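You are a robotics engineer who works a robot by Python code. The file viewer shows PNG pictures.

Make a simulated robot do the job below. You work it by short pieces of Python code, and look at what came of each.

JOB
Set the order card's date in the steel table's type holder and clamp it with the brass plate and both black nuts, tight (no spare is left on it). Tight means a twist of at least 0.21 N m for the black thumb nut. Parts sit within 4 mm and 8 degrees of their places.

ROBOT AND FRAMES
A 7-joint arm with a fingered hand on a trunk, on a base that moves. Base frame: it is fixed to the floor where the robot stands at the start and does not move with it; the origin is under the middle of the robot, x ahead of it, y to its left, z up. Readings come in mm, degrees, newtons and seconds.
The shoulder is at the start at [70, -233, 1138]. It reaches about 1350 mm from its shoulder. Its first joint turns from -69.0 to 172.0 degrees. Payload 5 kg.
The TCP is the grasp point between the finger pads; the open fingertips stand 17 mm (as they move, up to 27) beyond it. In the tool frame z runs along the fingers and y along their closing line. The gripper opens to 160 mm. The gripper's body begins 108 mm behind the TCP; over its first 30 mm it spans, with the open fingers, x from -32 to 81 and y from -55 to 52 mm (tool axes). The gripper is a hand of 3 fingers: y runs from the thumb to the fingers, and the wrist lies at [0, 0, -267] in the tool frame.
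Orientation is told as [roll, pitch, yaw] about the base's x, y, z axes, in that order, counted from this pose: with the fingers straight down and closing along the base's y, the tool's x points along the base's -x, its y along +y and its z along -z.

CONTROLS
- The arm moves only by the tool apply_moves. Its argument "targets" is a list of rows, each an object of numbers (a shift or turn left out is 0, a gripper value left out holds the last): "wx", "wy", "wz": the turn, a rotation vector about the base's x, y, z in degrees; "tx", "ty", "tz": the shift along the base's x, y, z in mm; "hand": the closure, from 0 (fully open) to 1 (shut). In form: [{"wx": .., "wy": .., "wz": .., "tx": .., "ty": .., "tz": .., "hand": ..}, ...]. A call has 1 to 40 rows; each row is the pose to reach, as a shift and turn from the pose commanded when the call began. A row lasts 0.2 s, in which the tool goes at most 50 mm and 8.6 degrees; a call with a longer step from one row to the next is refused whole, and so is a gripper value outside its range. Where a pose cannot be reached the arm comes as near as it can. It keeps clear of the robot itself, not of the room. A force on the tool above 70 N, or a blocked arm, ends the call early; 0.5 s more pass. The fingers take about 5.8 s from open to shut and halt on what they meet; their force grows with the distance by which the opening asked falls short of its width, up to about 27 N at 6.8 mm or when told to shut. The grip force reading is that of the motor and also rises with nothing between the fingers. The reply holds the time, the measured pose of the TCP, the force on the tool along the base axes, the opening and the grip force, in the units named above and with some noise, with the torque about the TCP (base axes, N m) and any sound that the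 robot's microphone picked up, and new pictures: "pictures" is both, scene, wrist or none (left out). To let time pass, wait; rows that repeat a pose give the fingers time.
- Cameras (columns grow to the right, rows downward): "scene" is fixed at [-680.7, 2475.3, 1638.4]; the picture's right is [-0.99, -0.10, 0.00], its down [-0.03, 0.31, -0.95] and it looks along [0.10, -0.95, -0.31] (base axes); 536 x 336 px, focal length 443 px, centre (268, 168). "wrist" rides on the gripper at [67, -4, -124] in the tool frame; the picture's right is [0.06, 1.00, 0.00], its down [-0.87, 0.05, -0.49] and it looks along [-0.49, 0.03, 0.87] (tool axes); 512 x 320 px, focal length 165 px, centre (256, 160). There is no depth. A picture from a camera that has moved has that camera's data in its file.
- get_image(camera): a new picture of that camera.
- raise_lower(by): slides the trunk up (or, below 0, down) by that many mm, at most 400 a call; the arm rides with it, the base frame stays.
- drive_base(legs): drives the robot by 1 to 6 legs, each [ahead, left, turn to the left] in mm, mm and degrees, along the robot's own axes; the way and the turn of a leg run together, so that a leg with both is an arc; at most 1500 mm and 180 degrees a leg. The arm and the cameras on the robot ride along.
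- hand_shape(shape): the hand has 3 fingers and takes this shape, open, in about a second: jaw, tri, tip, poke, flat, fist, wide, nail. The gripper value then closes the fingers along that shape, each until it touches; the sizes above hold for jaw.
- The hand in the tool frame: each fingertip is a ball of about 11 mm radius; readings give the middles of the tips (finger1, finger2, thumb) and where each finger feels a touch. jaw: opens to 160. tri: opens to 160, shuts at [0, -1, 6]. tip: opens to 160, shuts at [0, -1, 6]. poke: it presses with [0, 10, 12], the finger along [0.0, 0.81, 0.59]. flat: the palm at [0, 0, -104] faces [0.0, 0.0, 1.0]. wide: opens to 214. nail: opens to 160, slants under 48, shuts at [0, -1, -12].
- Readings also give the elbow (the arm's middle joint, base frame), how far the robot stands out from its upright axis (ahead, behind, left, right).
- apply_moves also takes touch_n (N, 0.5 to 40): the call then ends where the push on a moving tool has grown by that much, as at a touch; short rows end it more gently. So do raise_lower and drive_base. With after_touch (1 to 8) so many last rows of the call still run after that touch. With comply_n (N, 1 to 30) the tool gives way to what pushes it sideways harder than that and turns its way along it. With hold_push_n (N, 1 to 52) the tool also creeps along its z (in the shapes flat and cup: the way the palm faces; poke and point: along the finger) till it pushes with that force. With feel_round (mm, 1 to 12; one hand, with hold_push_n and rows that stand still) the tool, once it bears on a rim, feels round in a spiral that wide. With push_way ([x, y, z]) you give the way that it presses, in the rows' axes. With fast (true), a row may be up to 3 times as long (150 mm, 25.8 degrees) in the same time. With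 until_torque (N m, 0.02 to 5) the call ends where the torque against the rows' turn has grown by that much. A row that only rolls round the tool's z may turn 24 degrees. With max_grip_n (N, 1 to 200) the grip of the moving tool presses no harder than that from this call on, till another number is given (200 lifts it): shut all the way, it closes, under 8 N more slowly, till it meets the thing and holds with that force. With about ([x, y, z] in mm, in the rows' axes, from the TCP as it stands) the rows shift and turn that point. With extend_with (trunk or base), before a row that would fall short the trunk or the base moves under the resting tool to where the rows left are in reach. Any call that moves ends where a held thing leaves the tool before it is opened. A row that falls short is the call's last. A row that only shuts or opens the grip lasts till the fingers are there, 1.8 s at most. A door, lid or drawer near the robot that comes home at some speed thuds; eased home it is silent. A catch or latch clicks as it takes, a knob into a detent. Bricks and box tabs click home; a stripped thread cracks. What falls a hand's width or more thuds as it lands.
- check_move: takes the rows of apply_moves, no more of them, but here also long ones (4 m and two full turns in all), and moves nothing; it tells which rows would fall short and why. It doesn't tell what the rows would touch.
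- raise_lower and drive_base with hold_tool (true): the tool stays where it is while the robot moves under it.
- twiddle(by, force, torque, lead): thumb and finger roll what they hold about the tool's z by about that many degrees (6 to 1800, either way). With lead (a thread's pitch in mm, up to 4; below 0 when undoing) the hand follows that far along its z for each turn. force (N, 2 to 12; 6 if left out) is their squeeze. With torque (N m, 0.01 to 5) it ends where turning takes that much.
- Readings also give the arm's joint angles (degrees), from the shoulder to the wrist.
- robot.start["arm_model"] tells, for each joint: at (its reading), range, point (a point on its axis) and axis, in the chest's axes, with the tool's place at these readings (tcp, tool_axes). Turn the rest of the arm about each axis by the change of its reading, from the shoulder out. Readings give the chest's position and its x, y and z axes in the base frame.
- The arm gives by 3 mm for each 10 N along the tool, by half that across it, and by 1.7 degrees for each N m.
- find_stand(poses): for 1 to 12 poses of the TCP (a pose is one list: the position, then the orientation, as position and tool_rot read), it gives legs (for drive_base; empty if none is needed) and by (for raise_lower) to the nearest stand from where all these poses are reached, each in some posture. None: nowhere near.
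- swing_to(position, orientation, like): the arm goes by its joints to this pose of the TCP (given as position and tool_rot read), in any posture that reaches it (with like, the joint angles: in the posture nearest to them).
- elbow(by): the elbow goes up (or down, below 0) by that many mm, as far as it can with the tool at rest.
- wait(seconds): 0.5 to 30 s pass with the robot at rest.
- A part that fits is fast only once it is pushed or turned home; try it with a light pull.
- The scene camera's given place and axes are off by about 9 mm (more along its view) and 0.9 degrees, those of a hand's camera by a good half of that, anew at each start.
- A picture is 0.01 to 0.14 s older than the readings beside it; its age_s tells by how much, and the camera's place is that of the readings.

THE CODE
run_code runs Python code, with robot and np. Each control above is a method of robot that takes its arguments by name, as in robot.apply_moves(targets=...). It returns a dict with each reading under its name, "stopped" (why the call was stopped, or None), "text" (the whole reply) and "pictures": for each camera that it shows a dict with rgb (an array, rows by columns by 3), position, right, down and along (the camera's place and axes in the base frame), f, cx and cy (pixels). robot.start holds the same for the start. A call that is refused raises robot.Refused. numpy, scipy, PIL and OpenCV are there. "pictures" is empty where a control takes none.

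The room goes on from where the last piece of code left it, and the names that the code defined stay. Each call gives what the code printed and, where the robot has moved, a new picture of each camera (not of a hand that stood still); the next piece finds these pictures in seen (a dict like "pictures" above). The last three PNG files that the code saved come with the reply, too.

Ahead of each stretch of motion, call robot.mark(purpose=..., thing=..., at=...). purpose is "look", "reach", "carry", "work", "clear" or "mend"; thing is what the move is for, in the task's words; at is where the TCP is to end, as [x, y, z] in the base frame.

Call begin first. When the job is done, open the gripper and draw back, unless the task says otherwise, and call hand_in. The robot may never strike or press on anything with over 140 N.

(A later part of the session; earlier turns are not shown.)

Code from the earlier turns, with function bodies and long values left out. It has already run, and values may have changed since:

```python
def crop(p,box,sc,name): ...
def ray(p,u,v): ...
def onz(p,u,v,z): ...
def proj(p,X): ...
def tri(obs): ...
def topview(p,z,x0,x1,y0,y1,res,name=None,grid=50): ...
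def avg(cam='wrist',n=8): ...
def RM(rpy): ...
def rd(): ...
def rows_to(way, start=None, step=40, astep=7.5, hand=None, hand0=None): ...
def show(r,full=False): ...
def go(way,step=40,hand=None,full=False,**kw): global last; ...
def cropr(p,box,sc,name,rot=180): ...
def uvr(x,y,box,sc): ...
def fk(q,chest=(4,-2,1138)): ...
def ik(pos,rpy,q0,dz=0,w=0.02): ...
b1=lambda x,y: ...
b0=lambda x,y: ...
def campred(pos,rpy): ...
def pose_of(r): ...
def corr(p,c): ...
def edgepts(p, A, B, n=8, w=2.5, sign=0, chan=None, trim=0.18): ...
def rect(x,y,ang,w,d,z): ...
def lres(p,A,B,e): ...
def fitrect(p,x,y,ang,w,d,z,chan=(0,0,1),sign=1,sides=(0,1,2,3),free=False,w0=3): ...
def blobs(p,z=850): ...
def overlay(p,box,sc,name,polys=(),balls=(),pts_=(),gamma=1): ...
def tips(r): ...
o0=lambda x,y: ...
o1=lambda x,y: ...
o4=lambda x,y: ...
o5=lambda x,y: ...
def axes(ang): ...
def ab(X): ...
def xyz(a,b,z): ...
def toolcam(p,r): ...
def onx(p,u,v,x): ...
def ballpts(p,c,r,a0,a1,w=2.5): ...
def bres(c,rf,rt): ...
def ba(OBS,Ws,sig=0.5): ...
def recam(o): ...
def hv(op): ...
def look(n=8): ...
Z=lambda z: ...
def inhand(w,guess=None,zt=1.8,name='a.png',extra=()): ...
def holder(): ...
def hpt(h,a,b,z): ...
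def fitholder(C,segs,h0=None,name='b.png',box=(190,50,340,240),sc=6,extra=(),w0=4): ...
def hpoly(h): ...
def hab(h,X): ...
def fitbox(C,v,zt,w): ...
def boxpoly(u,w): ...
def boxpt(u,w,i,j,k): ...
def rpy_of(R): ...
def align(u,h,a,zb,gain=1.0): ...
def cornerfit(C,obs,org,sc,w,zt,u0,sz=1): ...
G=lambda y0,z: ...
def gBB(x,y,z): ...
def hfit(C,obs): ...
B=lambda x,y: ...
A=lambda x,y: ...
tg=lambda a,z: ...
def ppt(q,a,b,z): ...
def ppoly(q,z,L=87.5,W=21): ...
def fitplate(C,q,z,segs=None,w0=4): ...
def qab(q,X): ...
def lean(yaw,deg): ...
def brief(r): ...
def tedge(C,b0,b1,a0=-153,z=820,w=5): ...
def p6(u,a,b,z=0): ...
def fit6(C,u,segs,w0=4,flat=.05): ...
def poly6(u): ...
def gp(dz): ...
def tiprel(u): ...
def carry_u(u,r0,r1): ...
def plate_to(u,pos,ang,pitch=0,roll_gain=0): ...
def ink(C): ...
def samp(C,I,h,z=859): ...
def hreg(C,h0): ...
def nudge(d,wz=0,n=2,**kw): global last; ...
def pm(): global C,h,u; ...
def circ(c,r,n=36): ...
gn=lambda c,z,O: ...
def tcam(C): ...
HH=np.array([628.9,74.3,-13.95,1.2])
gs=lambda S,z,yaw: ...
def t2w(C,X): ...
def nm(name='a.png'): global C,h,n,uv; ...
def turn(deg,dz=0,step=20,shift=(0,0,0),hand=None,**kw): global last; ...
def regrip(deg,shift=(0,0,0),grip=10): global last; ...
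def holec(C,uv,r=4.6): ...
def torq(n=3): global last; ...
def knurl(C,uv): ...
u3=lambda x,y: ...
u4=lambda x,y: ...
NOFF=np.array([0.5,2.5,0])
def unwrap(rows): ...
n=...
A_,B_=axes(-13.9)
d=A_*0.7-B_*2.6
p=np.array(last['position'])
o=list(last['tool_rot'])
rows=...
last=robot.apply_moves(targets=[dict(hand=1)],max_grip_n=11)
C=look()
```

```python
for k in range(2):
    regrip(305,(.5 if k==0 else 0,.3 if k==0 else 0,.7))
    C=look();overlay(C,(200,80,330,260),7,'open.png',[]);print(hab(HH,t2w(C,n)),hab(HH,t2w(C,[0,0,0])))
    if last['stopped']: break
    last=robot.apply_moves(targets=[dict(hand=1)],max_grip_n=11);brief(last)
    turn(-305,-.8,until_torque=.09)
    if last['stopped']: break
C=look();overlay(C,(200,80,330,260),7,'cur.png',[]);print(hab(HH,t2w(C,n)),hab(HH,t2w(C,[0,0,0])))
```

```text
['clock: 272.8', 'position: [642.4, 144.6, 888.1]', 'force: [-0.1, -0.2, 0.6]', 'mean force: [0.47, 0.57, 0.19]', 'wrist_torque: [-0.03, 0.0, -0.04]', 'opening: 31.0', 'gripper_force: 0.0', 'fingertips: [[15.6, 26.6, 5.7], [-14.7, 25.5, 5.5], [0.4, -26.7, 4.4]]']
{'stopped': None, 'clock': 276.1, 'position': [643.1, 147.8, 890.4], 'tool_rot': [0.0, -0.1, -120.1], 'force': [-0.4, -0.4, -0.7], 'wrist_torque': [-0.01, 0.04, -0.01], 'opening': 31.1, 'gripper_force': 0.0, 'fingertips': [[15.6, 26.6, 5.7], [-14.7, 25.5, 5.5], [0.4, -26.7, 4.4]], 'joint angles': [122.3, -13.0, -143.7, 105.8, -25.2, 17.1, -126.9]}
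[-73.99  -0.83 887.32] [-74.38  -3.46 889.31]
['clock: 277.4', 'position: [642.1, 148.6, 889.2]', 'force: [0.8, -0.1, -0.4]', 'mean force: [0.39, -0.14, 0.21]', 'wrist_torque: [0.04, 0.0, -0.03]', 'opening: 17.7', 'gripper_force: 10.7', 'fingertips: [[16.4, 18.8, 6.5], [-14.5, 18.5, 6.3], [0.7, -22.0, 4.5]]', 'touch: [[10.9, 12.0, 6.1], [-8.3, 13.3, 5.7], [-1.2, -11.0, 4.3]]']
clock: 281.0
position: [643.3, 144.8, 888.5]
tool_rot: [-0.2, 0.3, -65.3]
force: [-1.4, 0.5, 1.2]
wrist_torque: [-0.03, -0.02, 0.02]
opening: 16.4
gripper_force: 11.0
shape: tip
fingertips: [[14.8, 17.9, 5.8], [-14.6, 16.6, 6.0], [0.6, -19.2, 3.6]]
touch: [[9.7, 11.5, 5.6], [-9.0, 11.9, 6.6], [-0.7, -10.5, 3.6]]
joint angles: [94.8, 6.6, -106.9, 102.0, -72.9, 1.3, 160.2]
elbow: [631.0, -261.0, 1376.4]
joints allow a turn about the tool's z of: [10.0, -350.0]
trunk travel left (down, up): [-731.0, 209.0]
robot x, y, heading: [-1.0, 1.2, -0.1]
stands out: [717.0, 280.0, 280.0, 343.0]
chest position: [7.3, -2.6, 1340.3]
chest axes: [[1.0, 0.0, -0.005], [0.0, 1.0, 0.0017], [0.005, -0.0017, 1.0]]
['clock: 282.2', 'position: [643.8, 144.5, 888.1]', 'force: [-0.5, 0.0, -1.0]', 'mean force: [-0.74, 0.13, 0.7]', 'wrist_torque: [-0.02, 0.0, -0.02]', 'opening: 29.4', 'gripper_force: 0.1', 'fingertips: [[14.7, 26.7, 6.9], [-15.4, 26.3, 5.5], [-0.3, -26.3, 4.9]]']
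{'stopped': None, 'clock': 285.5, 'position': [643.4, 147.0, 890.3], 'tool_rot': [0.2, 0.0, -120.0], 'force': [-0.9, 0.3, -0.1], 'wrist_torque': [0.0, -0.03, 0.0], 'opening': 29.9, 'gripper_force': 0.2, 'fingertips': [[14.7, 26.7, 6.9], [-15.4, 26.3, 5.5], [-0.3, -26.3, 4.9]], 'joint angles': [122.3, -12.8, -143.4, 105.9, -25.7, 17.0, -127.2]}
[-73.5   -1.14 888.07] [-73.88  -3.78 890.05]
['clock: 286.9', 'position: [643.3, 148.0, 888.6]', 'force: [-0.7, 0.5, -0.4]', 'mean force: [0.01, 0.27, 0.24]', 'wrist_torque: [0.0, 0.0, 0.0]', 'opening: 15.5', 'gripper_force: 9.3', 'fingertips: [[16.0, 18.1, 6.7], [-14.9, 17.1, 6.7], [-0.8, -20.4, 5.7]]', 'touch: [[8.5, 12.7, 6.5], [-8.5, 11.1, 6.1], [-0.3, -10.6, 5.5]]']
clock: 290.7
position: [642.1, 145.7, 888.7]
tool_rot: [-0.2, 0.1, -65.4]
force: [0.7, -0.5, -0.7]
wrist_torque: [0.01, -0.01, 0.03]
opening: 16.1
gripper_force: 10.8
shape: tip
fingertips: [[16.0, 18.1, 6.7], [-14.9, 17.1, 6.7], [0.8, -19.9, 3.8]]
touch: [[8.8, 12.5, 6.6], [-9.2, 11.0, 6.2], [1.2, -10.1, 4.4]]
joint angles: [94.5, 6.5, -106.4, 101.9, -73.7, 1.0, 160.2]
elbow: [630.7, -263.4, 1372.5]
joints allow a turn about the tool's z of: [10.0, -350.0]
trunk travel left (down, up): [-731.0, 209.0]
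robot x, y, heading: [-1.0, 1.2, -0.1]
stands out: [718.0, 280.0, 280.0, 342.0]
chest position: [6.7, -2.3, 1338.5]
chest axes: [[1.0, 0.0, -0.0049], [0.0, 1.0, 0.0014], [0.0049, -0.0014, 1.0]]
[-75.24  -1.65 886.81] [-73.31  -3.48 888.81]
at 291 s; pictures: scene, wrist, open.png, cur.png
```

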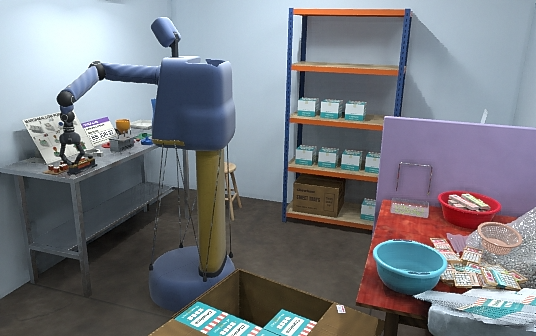

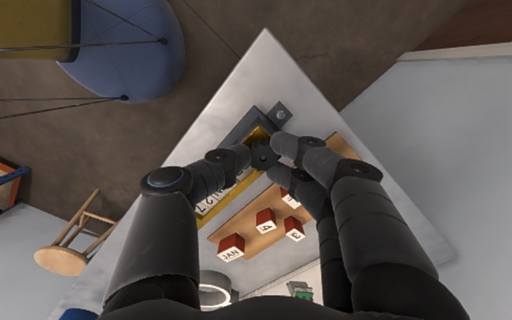

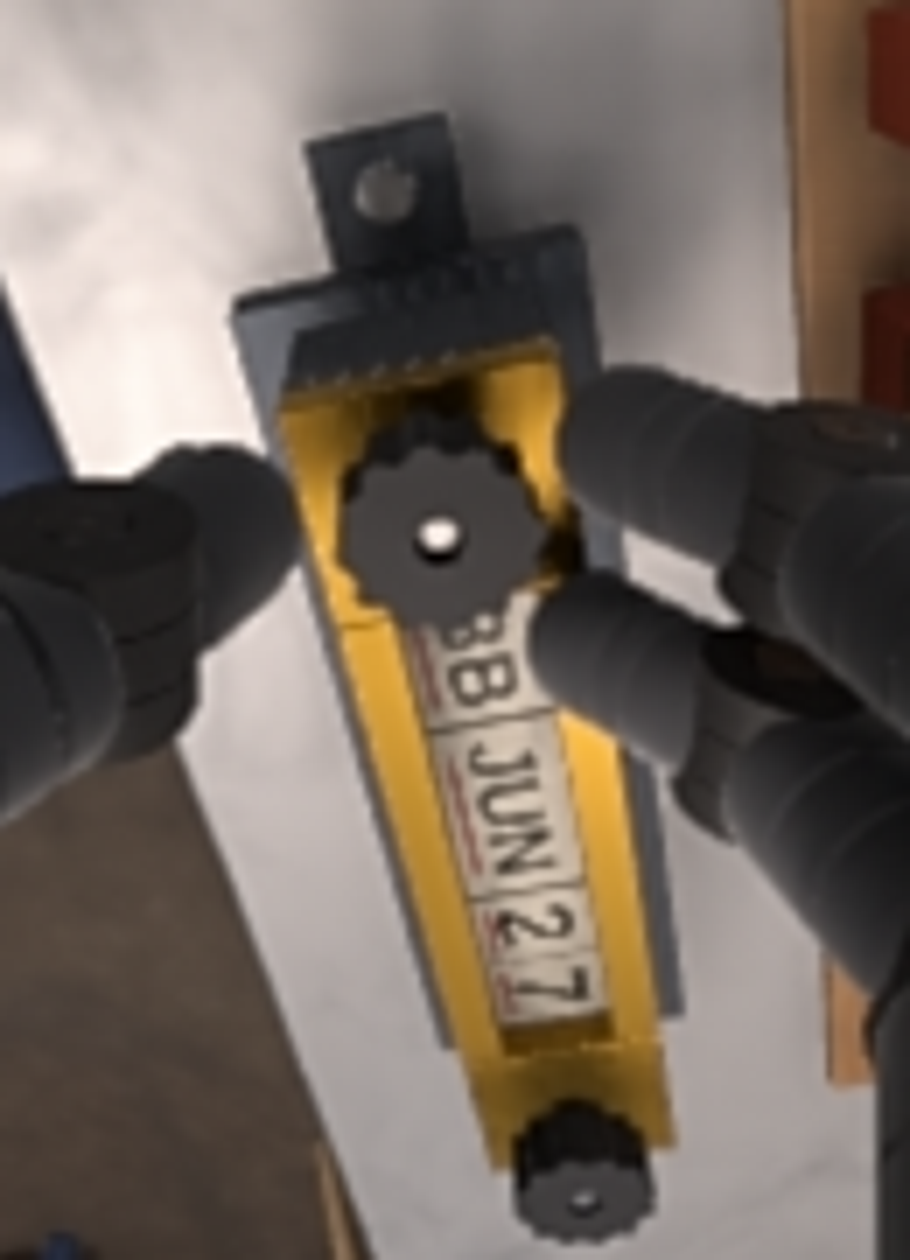

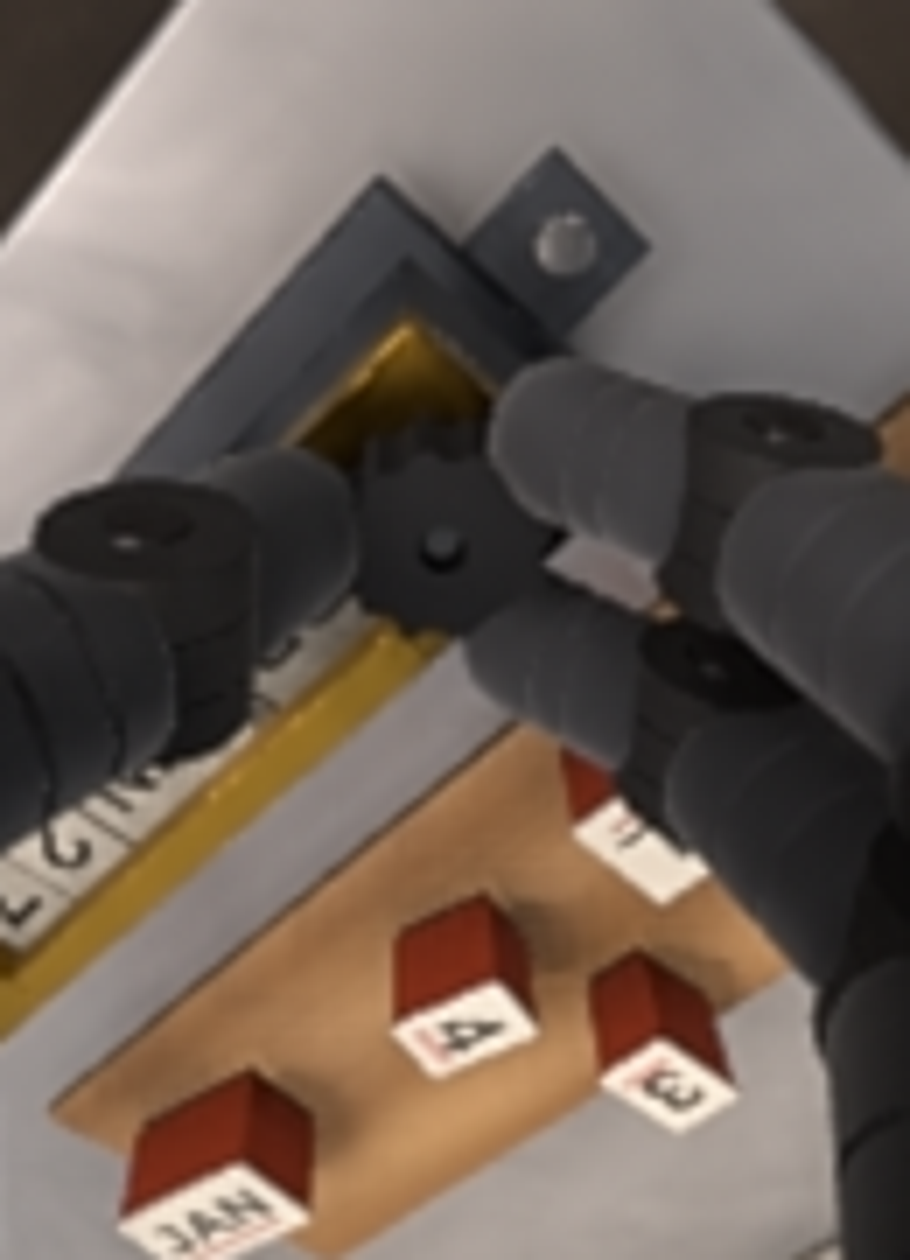

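```python
regrip(325,(-.3,0,0))
C=look();overlay(C,(200,80,330,260),7,'open.png',[]);print(hab(HH,t2w(C,n)),hab(HH,t2w(C,[0,0,0])))
assert not last['stopped']
last=robot.apply_moves(targets=[dict(hand=1)],max_grip_n=24);brief(last)
angs=list(range(20,181,20))+[195,207]+list(np.linspace(215,325,19))
rows=[dict(wz=-float(a),tz=-.6*a/325) for a in angs]
last=robot.apply_moves(targets=rows,about=(RM(last['tool_rot'])@NOFF).tolist(),until_torque=.16);show(last,True)
C=look();overlay(C,(200,80,330,260),7,'cur.png',[]);print(hab(HH,t2w(C,n)),hab(HH,t2w(C,[0,0,0])))
```

```text
['clock: 291.8', 'position: [642.0, 145.7, 888.6]', 'force: [-0.5, -0.2, 0.1]', 'mean force: [0.19, 0.36, 0.12]', 'wrist_torque: [0.0, -0.03, 0.03]', 'opening: 31.4', 'gripper_force: 0.0', 'fingertips: [[15.2, 25.8, 5.9], [-14.8, 26.7, 5.9], [-0.6, -27.0, 5.0]]']
{'stopped': None, 'clock': 295.3, 'position': [642.1, 148.1, 886.3], 'tool_rot': [0.2, -0.1, -100.2], 'force': [-0.5, 0.7, -0.8], 'wrist_torque': [-0.04, 0.03, -0.01], 'opening': 31.5, 'gripper_force': 0.1, 'fingertips': [[15.2, 25.8, 5.9], [-14.8, 26.7, 5.9], [-0.6, -27.0, 5.0]], 'joint angles': [123.3, -14.5, -145.5, 106.0, -22.4, 17.2, -145.8]}
[-74.96  -2.28 885.67] [-74.42  -4.88 887.66]
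['clock: 296.7', 'position: [642.0, 147.8, 887.4]', 'force: [-3.4, 0.3, 0.5]', 'mean force: [-1.15, 0.12, 0.31]', 'wrist_torque: [0.0, -0.03, -0.01]', 'opening: 16.2', 'gripper_force: 24.2', 'fingertips: [[15.9, 18.5, 6.3], [-14.7, 17.2, 6.0], [-0.4, -18.1, 4.1]]', 'touch: [[9.7, 11.6, 6.6], [-8.9, 12.3, 6.2], [-0.9, -8.8, 4.3]]']
clock: 299.3
position: [650.1, 146.6, 886.0]
tool_rot: [0.0, -0.2, 79.1]
force: [2.3, 0.0, 0.0]
wrist_torque: [0.01, 0.02, -0.05]
opening: 14.9
gripper_force: 24.2
shape: tip
fingertips: [[15.9, 18.5, 6.3], [-14.7, 17.2, 6.0], [-0.4, -18.0, 5.2]]
touch: [[9.7, 11.8, 5.7], [-9.8, 13.0, 5.7], [0.1, -8.1, 4.6]]
joint angles: [100.0, 4.5, -113.9, 102.2, -65.3, 4.6, 17.5]
elbow: [629.0, -242.4, 1424.0]
joints allow a turn about the tool's z of: [160.0, -200.0]
trunk travel left (down, up): [-733.0, 207.0]
robot x, y, heading: [-1.0, 1.2, -0.1]
stands out: [724.0, 280.0, 280.0, 330.0]
chest position: [6.6, -2.4, 1340.4]
chest axes: [[1.0, 0.0, -0.0051], [0.0, 1.0, 0.0014], [0.0051, -0.0014, 1.0]]
stopped in row 10: the torque grew by the amount asked; the commanded pose is now the measured one
[-74.22   0.68 885.07] [-74.71   3.29 887.07]
at 299 s; pictures: scene, wrist, open.png, cur.png
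```

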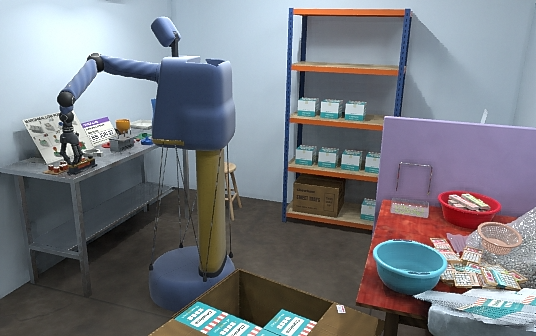

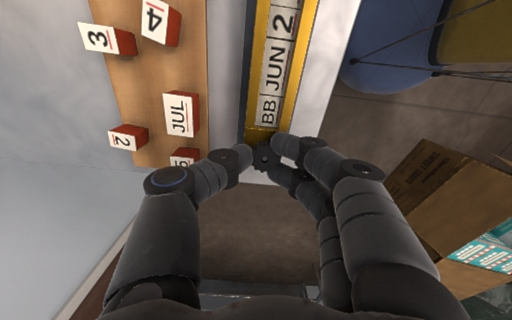

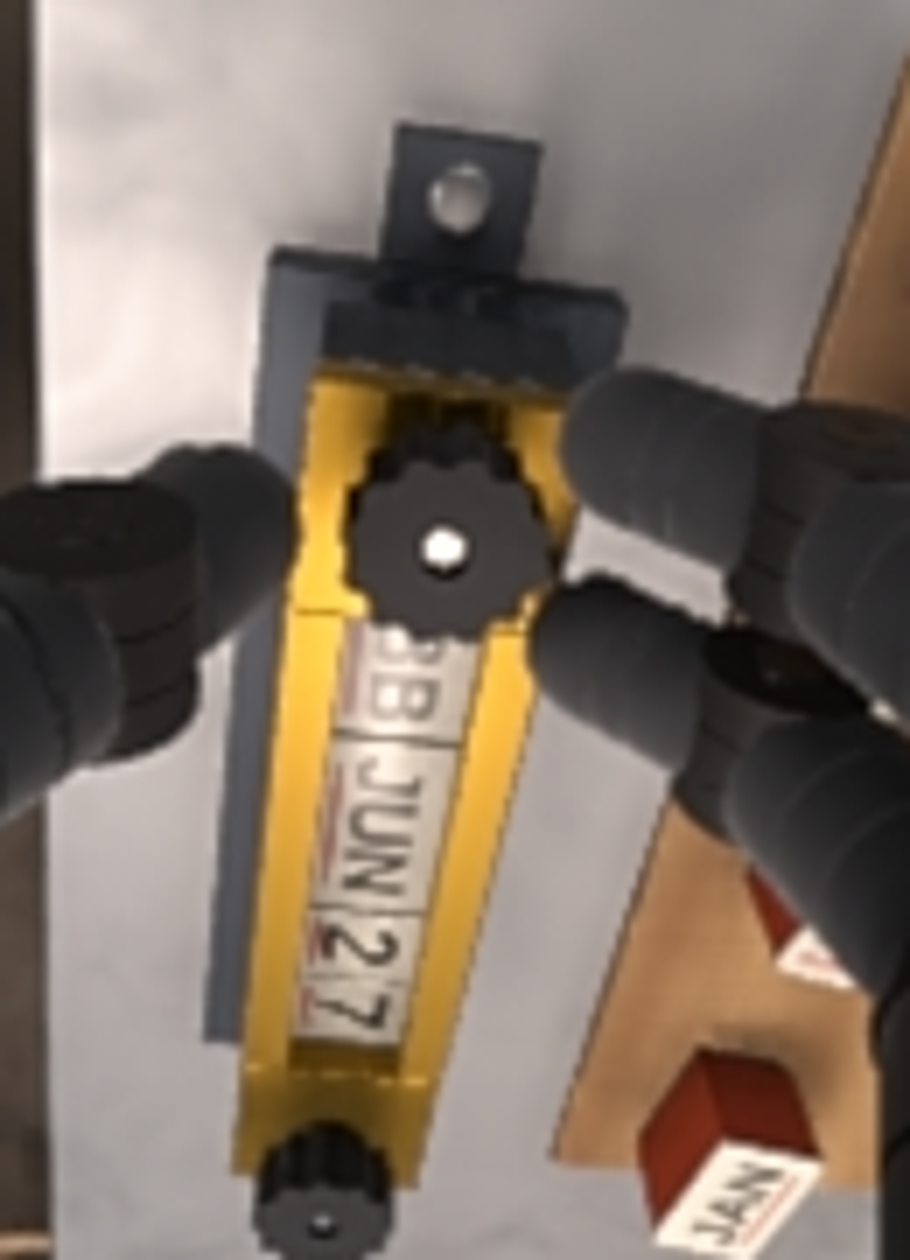

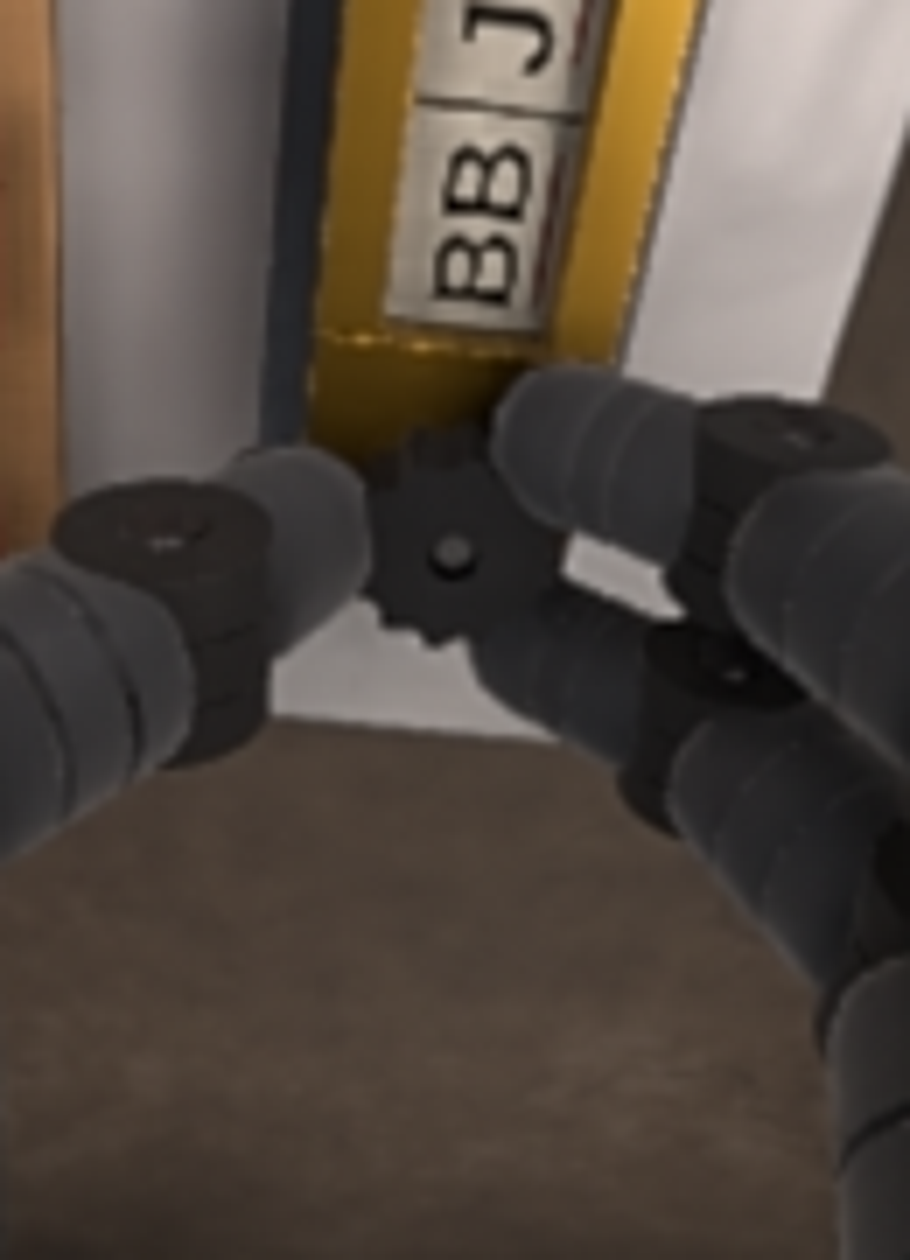

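```python
turn(-140,0,step=3.5,shift=(.3,0,.7),until_torque=.29)
C=look();overlay(C,(200,80,330,260),7,'cur.png',[]);print(hab(HH,t2w(C,n)),hab(HH,t2w(C,[0,0,0])))
```

```text
clock: 300.9
position: [650.4, 145.6, 886.4]
tool_rot: [0.2, -0.1, 67.8]
force: [0.0, -1.5, 0.5]
wrist_torque: [0.03, -0.05, 0.23]
opening: 14.9
gripper_force: 23.8
shape: tip
fingertips: [[15.7, 18.7, 5.0], [-14.7, 17.2, 6.0], [-0.5, -17.0, 4.5]]
touch: [[10.2, 12.9, 4.6], [-9.8, 11.9, 5.9], [0.0, -8.8, 5.5]]
joint angles: [98.9, 4.9, -112.5, 101.8, -67.2, 4.1, 28.2]
elbow: [629.0, -245.6, 1414.4]
joints allow a turn about the tool's z of: [140.0, -210.0]
trunk travel left (down, up): [-731.0, 209.0]
robot x, y, heading: [-1.0, 1.2, -0.1]
stands out: [723.0, 280.0, 280.0, 332.0]
chest position: [6.4, -2.5, 1340.5]
chest axes: [[1.0, 0.0001, -0.005], [-0.0001, 1.0, 0.0015], [0.005, -0.0015, 1.0]]
stopped in row 4: the torque grew by the amount asked; the commanded pose is now the measured one
[-74.01   1.2  883.65] [-73.99   3.86 885.64]
at 301 s; pictures: scene, wrist, cur.png
```

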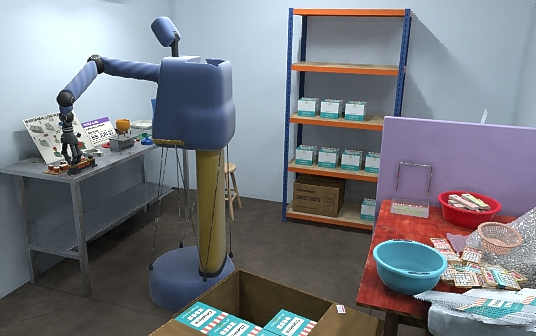

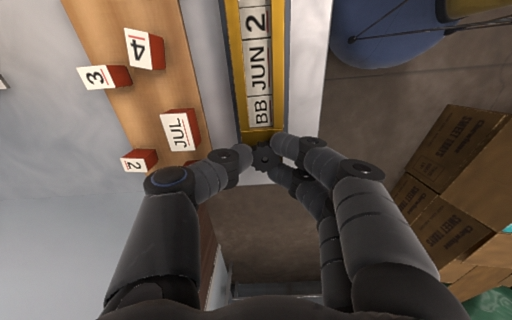

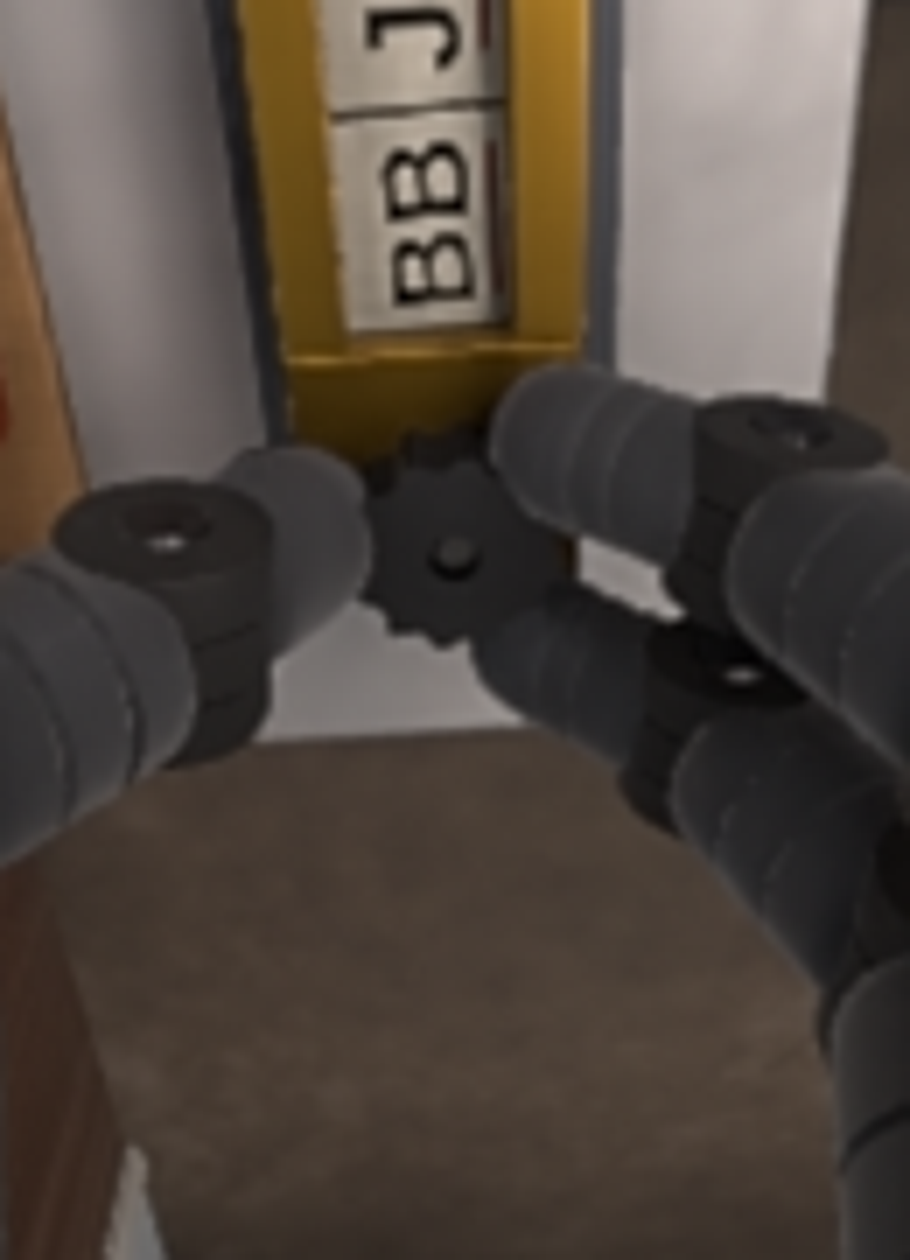

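```python
turn(-14,0,step=2.4,shift=(0,0,.6));torq(2)
C=look();overlay(C,(200,80,330,260),7,'cur.png',[]);print(hab(HH,t2w(C,n)),hab(HH,t2w(C,[0,0,0])))
try:
    h=hreg(C,HH);print(h,hab(h,t2w(C,[0,0,0])))
except Exception as e: print(e)
```

```text
clock: 302.3
position: [649.9, 144.4, 888.0]
tool_rot: [0.2, 0.0, 54.4]
force: [0.1, -3.2, -0.4]
wrist_torque: [0.01, -0.05, 0.31]
opening: 14.8
gripper_force: 24.3
shape: tip
fingertips: [[15.7, 18.7, 5.0], [-14.7, 17.2, 6.0], [-0.2, -18.0, 4.6]]
touch: [[8.8, 12.6, 4.9], [-10.5, 12.7, 5.4], [1.7, -9.2, 4.8]]
joint angles: [97.5, 5.6, -110.7, 101.7, -69.0, 3.3, 41.1]
elbow: [630.3, -252.5, 1400.6]
joints allow a turn about the tool's z of: [130.0, -230.0]
trunk travel left (down, up): [-731.0, 209.0]
robot x, y, heading: [-1.0, 1.2, -0.1]
stands out: [717.0, 280.0, 280.0, 337.0]
chest position: [6.6, -2.8, 1340.4]
chest axes: [[1.0, -0.0001, -0.0051], [0.0001, 1.0, 0.0017], [0.0051, -0.0017, 1.0]]
torques [0.31 0.34 0.29] [-0.   -0.03  0.31]
['clock: 303.3', 'position: [650.0, 144.4, 888.0]', 'force: [0.1, -3.3, 0.6]', 'mean force: [-0.66, -3.23, -0.15]', 'wrist_torque: [-0.03, -0.01, 0.29]', 'opening: 14.8', 'gripper_force: 24.2', 'fingertips: [[15.7, 18.7, 5.0], [-14.7, 17.2, 6.0], [-0.2, -18.0, 4.6]]', 'touch: [[10.2, 12.7, 5.3], [-10.4, 12.6, 5.6], [0.7, -8.8, 4.7]]']
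[-73.69   0.35 885.06] [-73.05   2.94 887.05]
reg [628.6   74.22 -13.81   1.71] 0.12115887025460825 0.2013205563836685
[628.6   74.22 -13.81   1.71] [-73.19   3.39 886.54]
at 303 s; pictures: scene, wrist, cur.png
```

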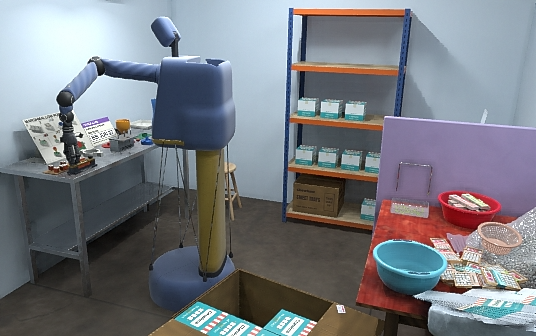

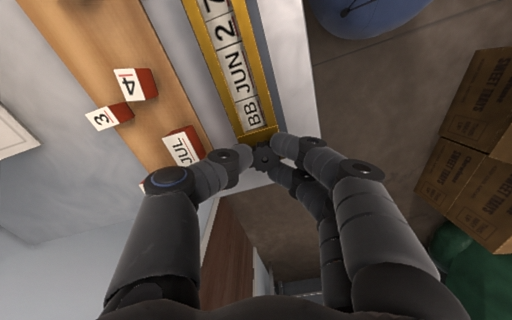

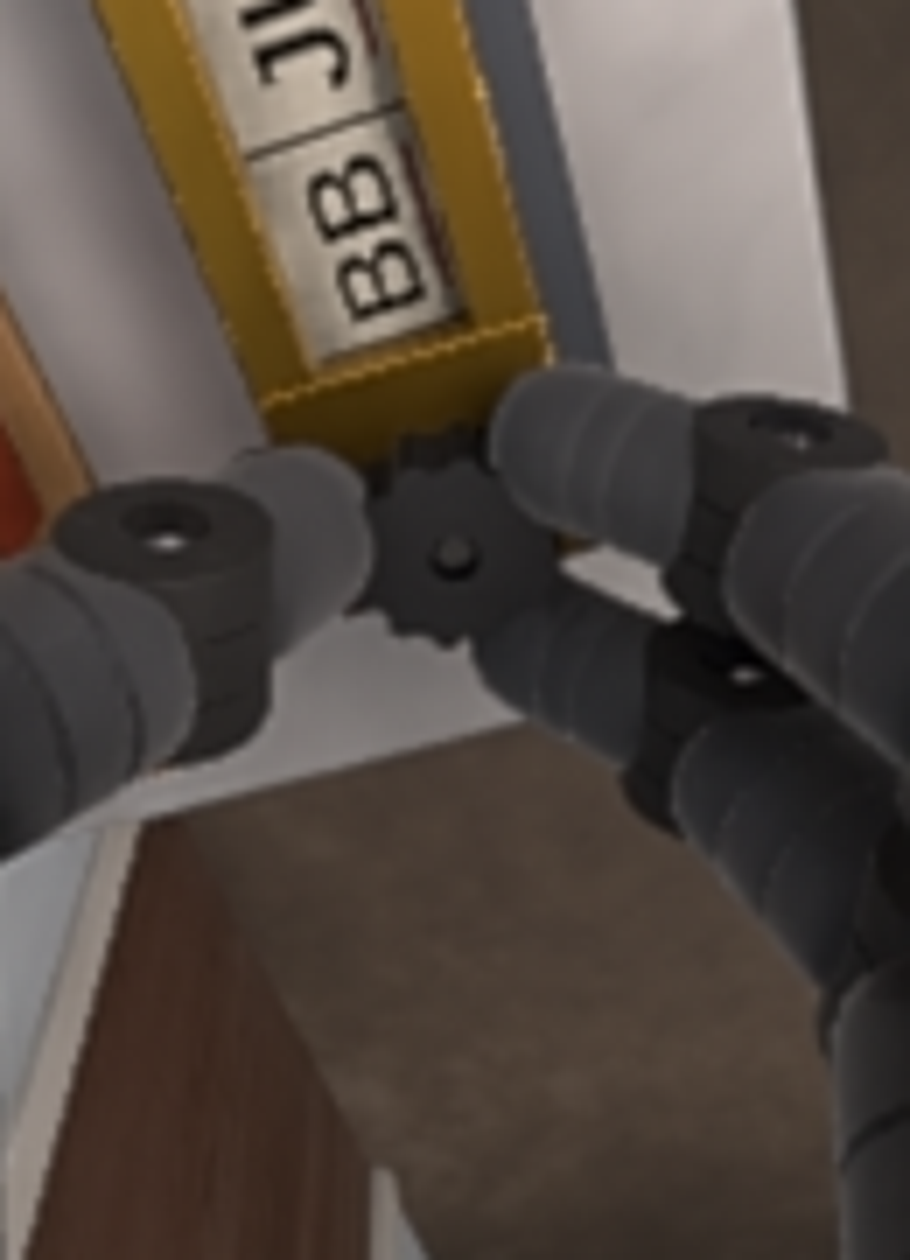

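```python
robot.mark(purpose='clear',thing='second black nut',at=[590,65,1020])
last=robot.apply_moves(targets=[dict(hand=hv(38))]);brief(last)
rows=[dict(tz=8),dict(tz=24),dict(tx=-6,ty=-8,tz=52),dict(tx=-22,ty=-28,tz=82),dict(tx=-40,ty=-53,tz=108),dict(tx=-54,ty=-72,tz=125),dict(tx=-60,ty=-80,tz=132)]
last=robot.apply_moves(targets=rows);show(last,True)
C=look();overlay(C,(130,0,400,220),5,'cur.png',[],gamma=.8)
S=avg('scene');overlay(S,(0,100,180,200),6,'sc.png',[])
```

```text
['clock: 304.4', 'position: [648.6, 146.5, 888.1]', 'force: [-0.4, -0.2, -0.2]', 'mean force: [-0.48, -1.53, -1.02]', 'wrist_torque: [0.02, -0.01, 0.01]', 'opening: 38.3', 'gripper_force: 0.0', 'fingertips: [[14.5, 31.4, 5.7], [-14.7, 29.3, 6.5], [0.0, -30.8, 5.8]]']
clock: 306.2
position: [587.4, 62.3, 1018.3]
tool_rot: [0.2, -0.1, 53.8]
force: [-0.1, -0.1, 0.2]
wrist_torque: [-0.01, 0.01, 0.02]
opening: 37.7
gripper_force: 0.1
shape: tip
fingertips: [[14.8, 30.3, 5.5], [-14.7, 29.3, 6.5], [0.0, -30.8, 5.8]]
joint angles: [109.7, 14.8, -107.5, 119.2, -70.1, 10.6, 49.5]
elbow: [593.3, -341.2, 1514.1]
joints allow a turn about the tool's z of: [120.0, -230.0]
trunk travel left (down, up): [-731.0, 209.0]
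robot x, y, heading: [-1.0, 1.2, -0.1]
stands out: [681.0, 280.0, 280.0, 431.0]
chest position: [5.0, -2.5, 1338.4]
chest axes: [[1.0, 0.0001, -0.0045], [-0.0001, 1.0, 0.0021], [0.0045, -0.0021, 1.0]]
at 306 s; pictures: scene, wrist, cur.png, sc.png
```

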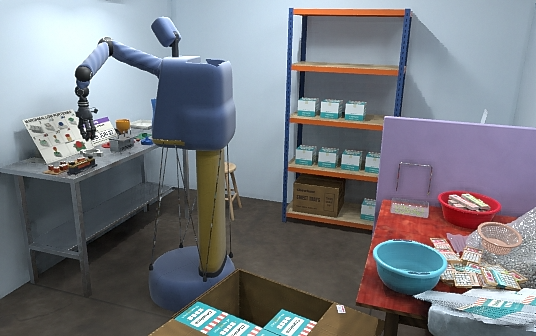

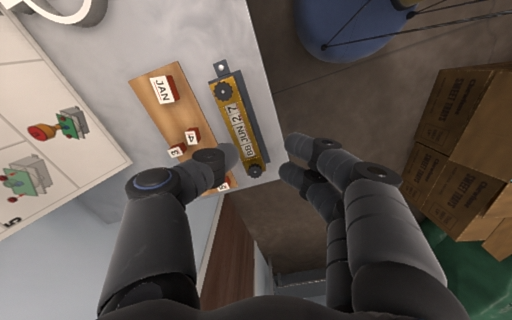

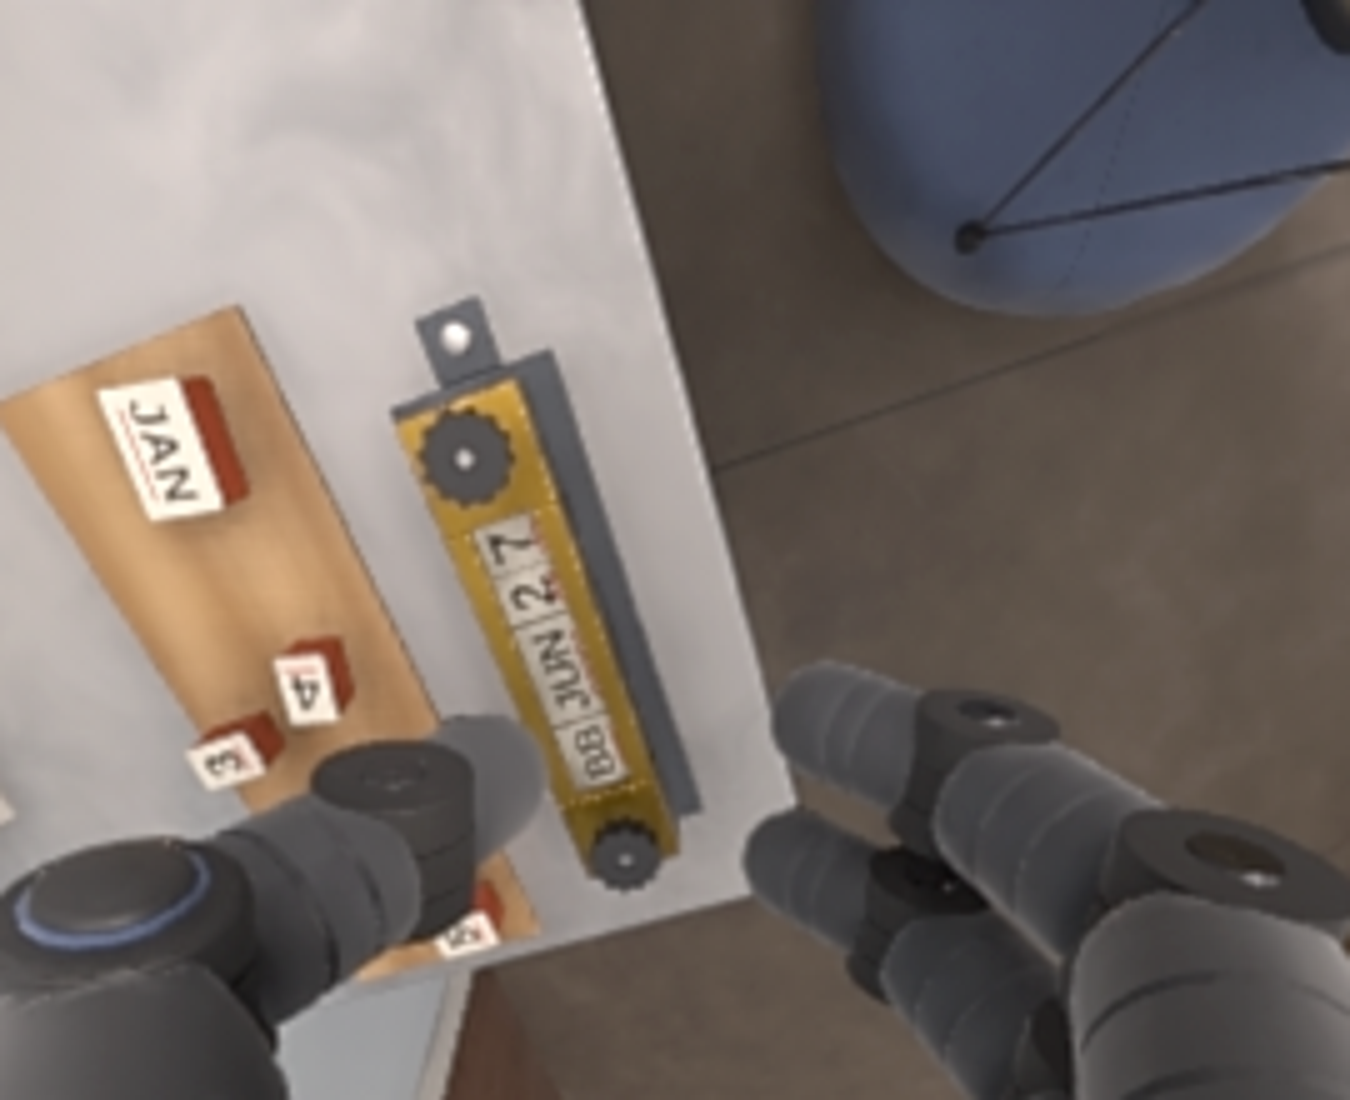

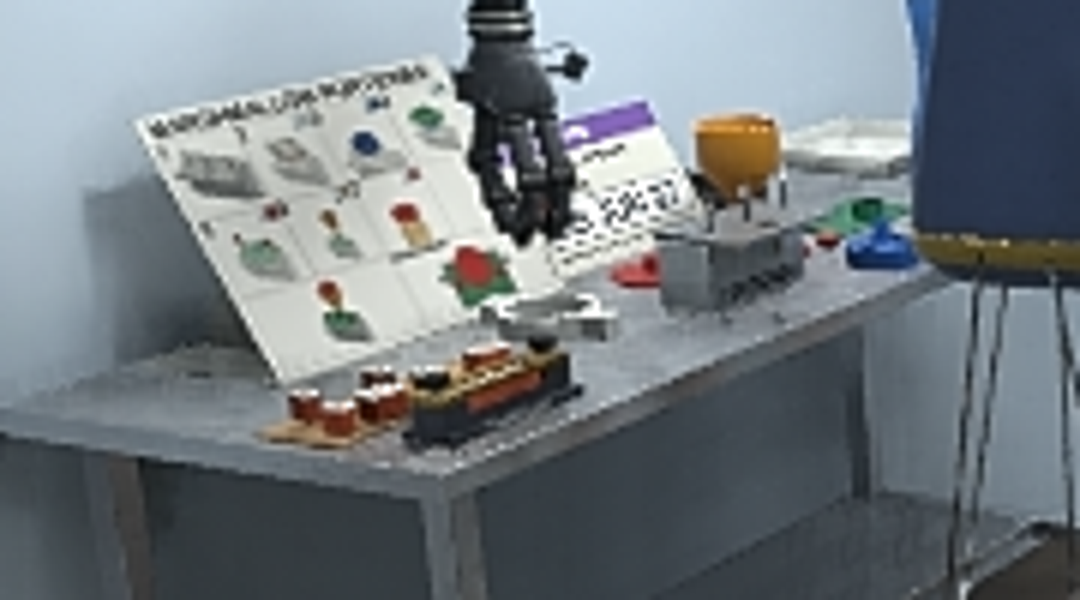

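Request:
hand_in()

```text
Handed in.
```

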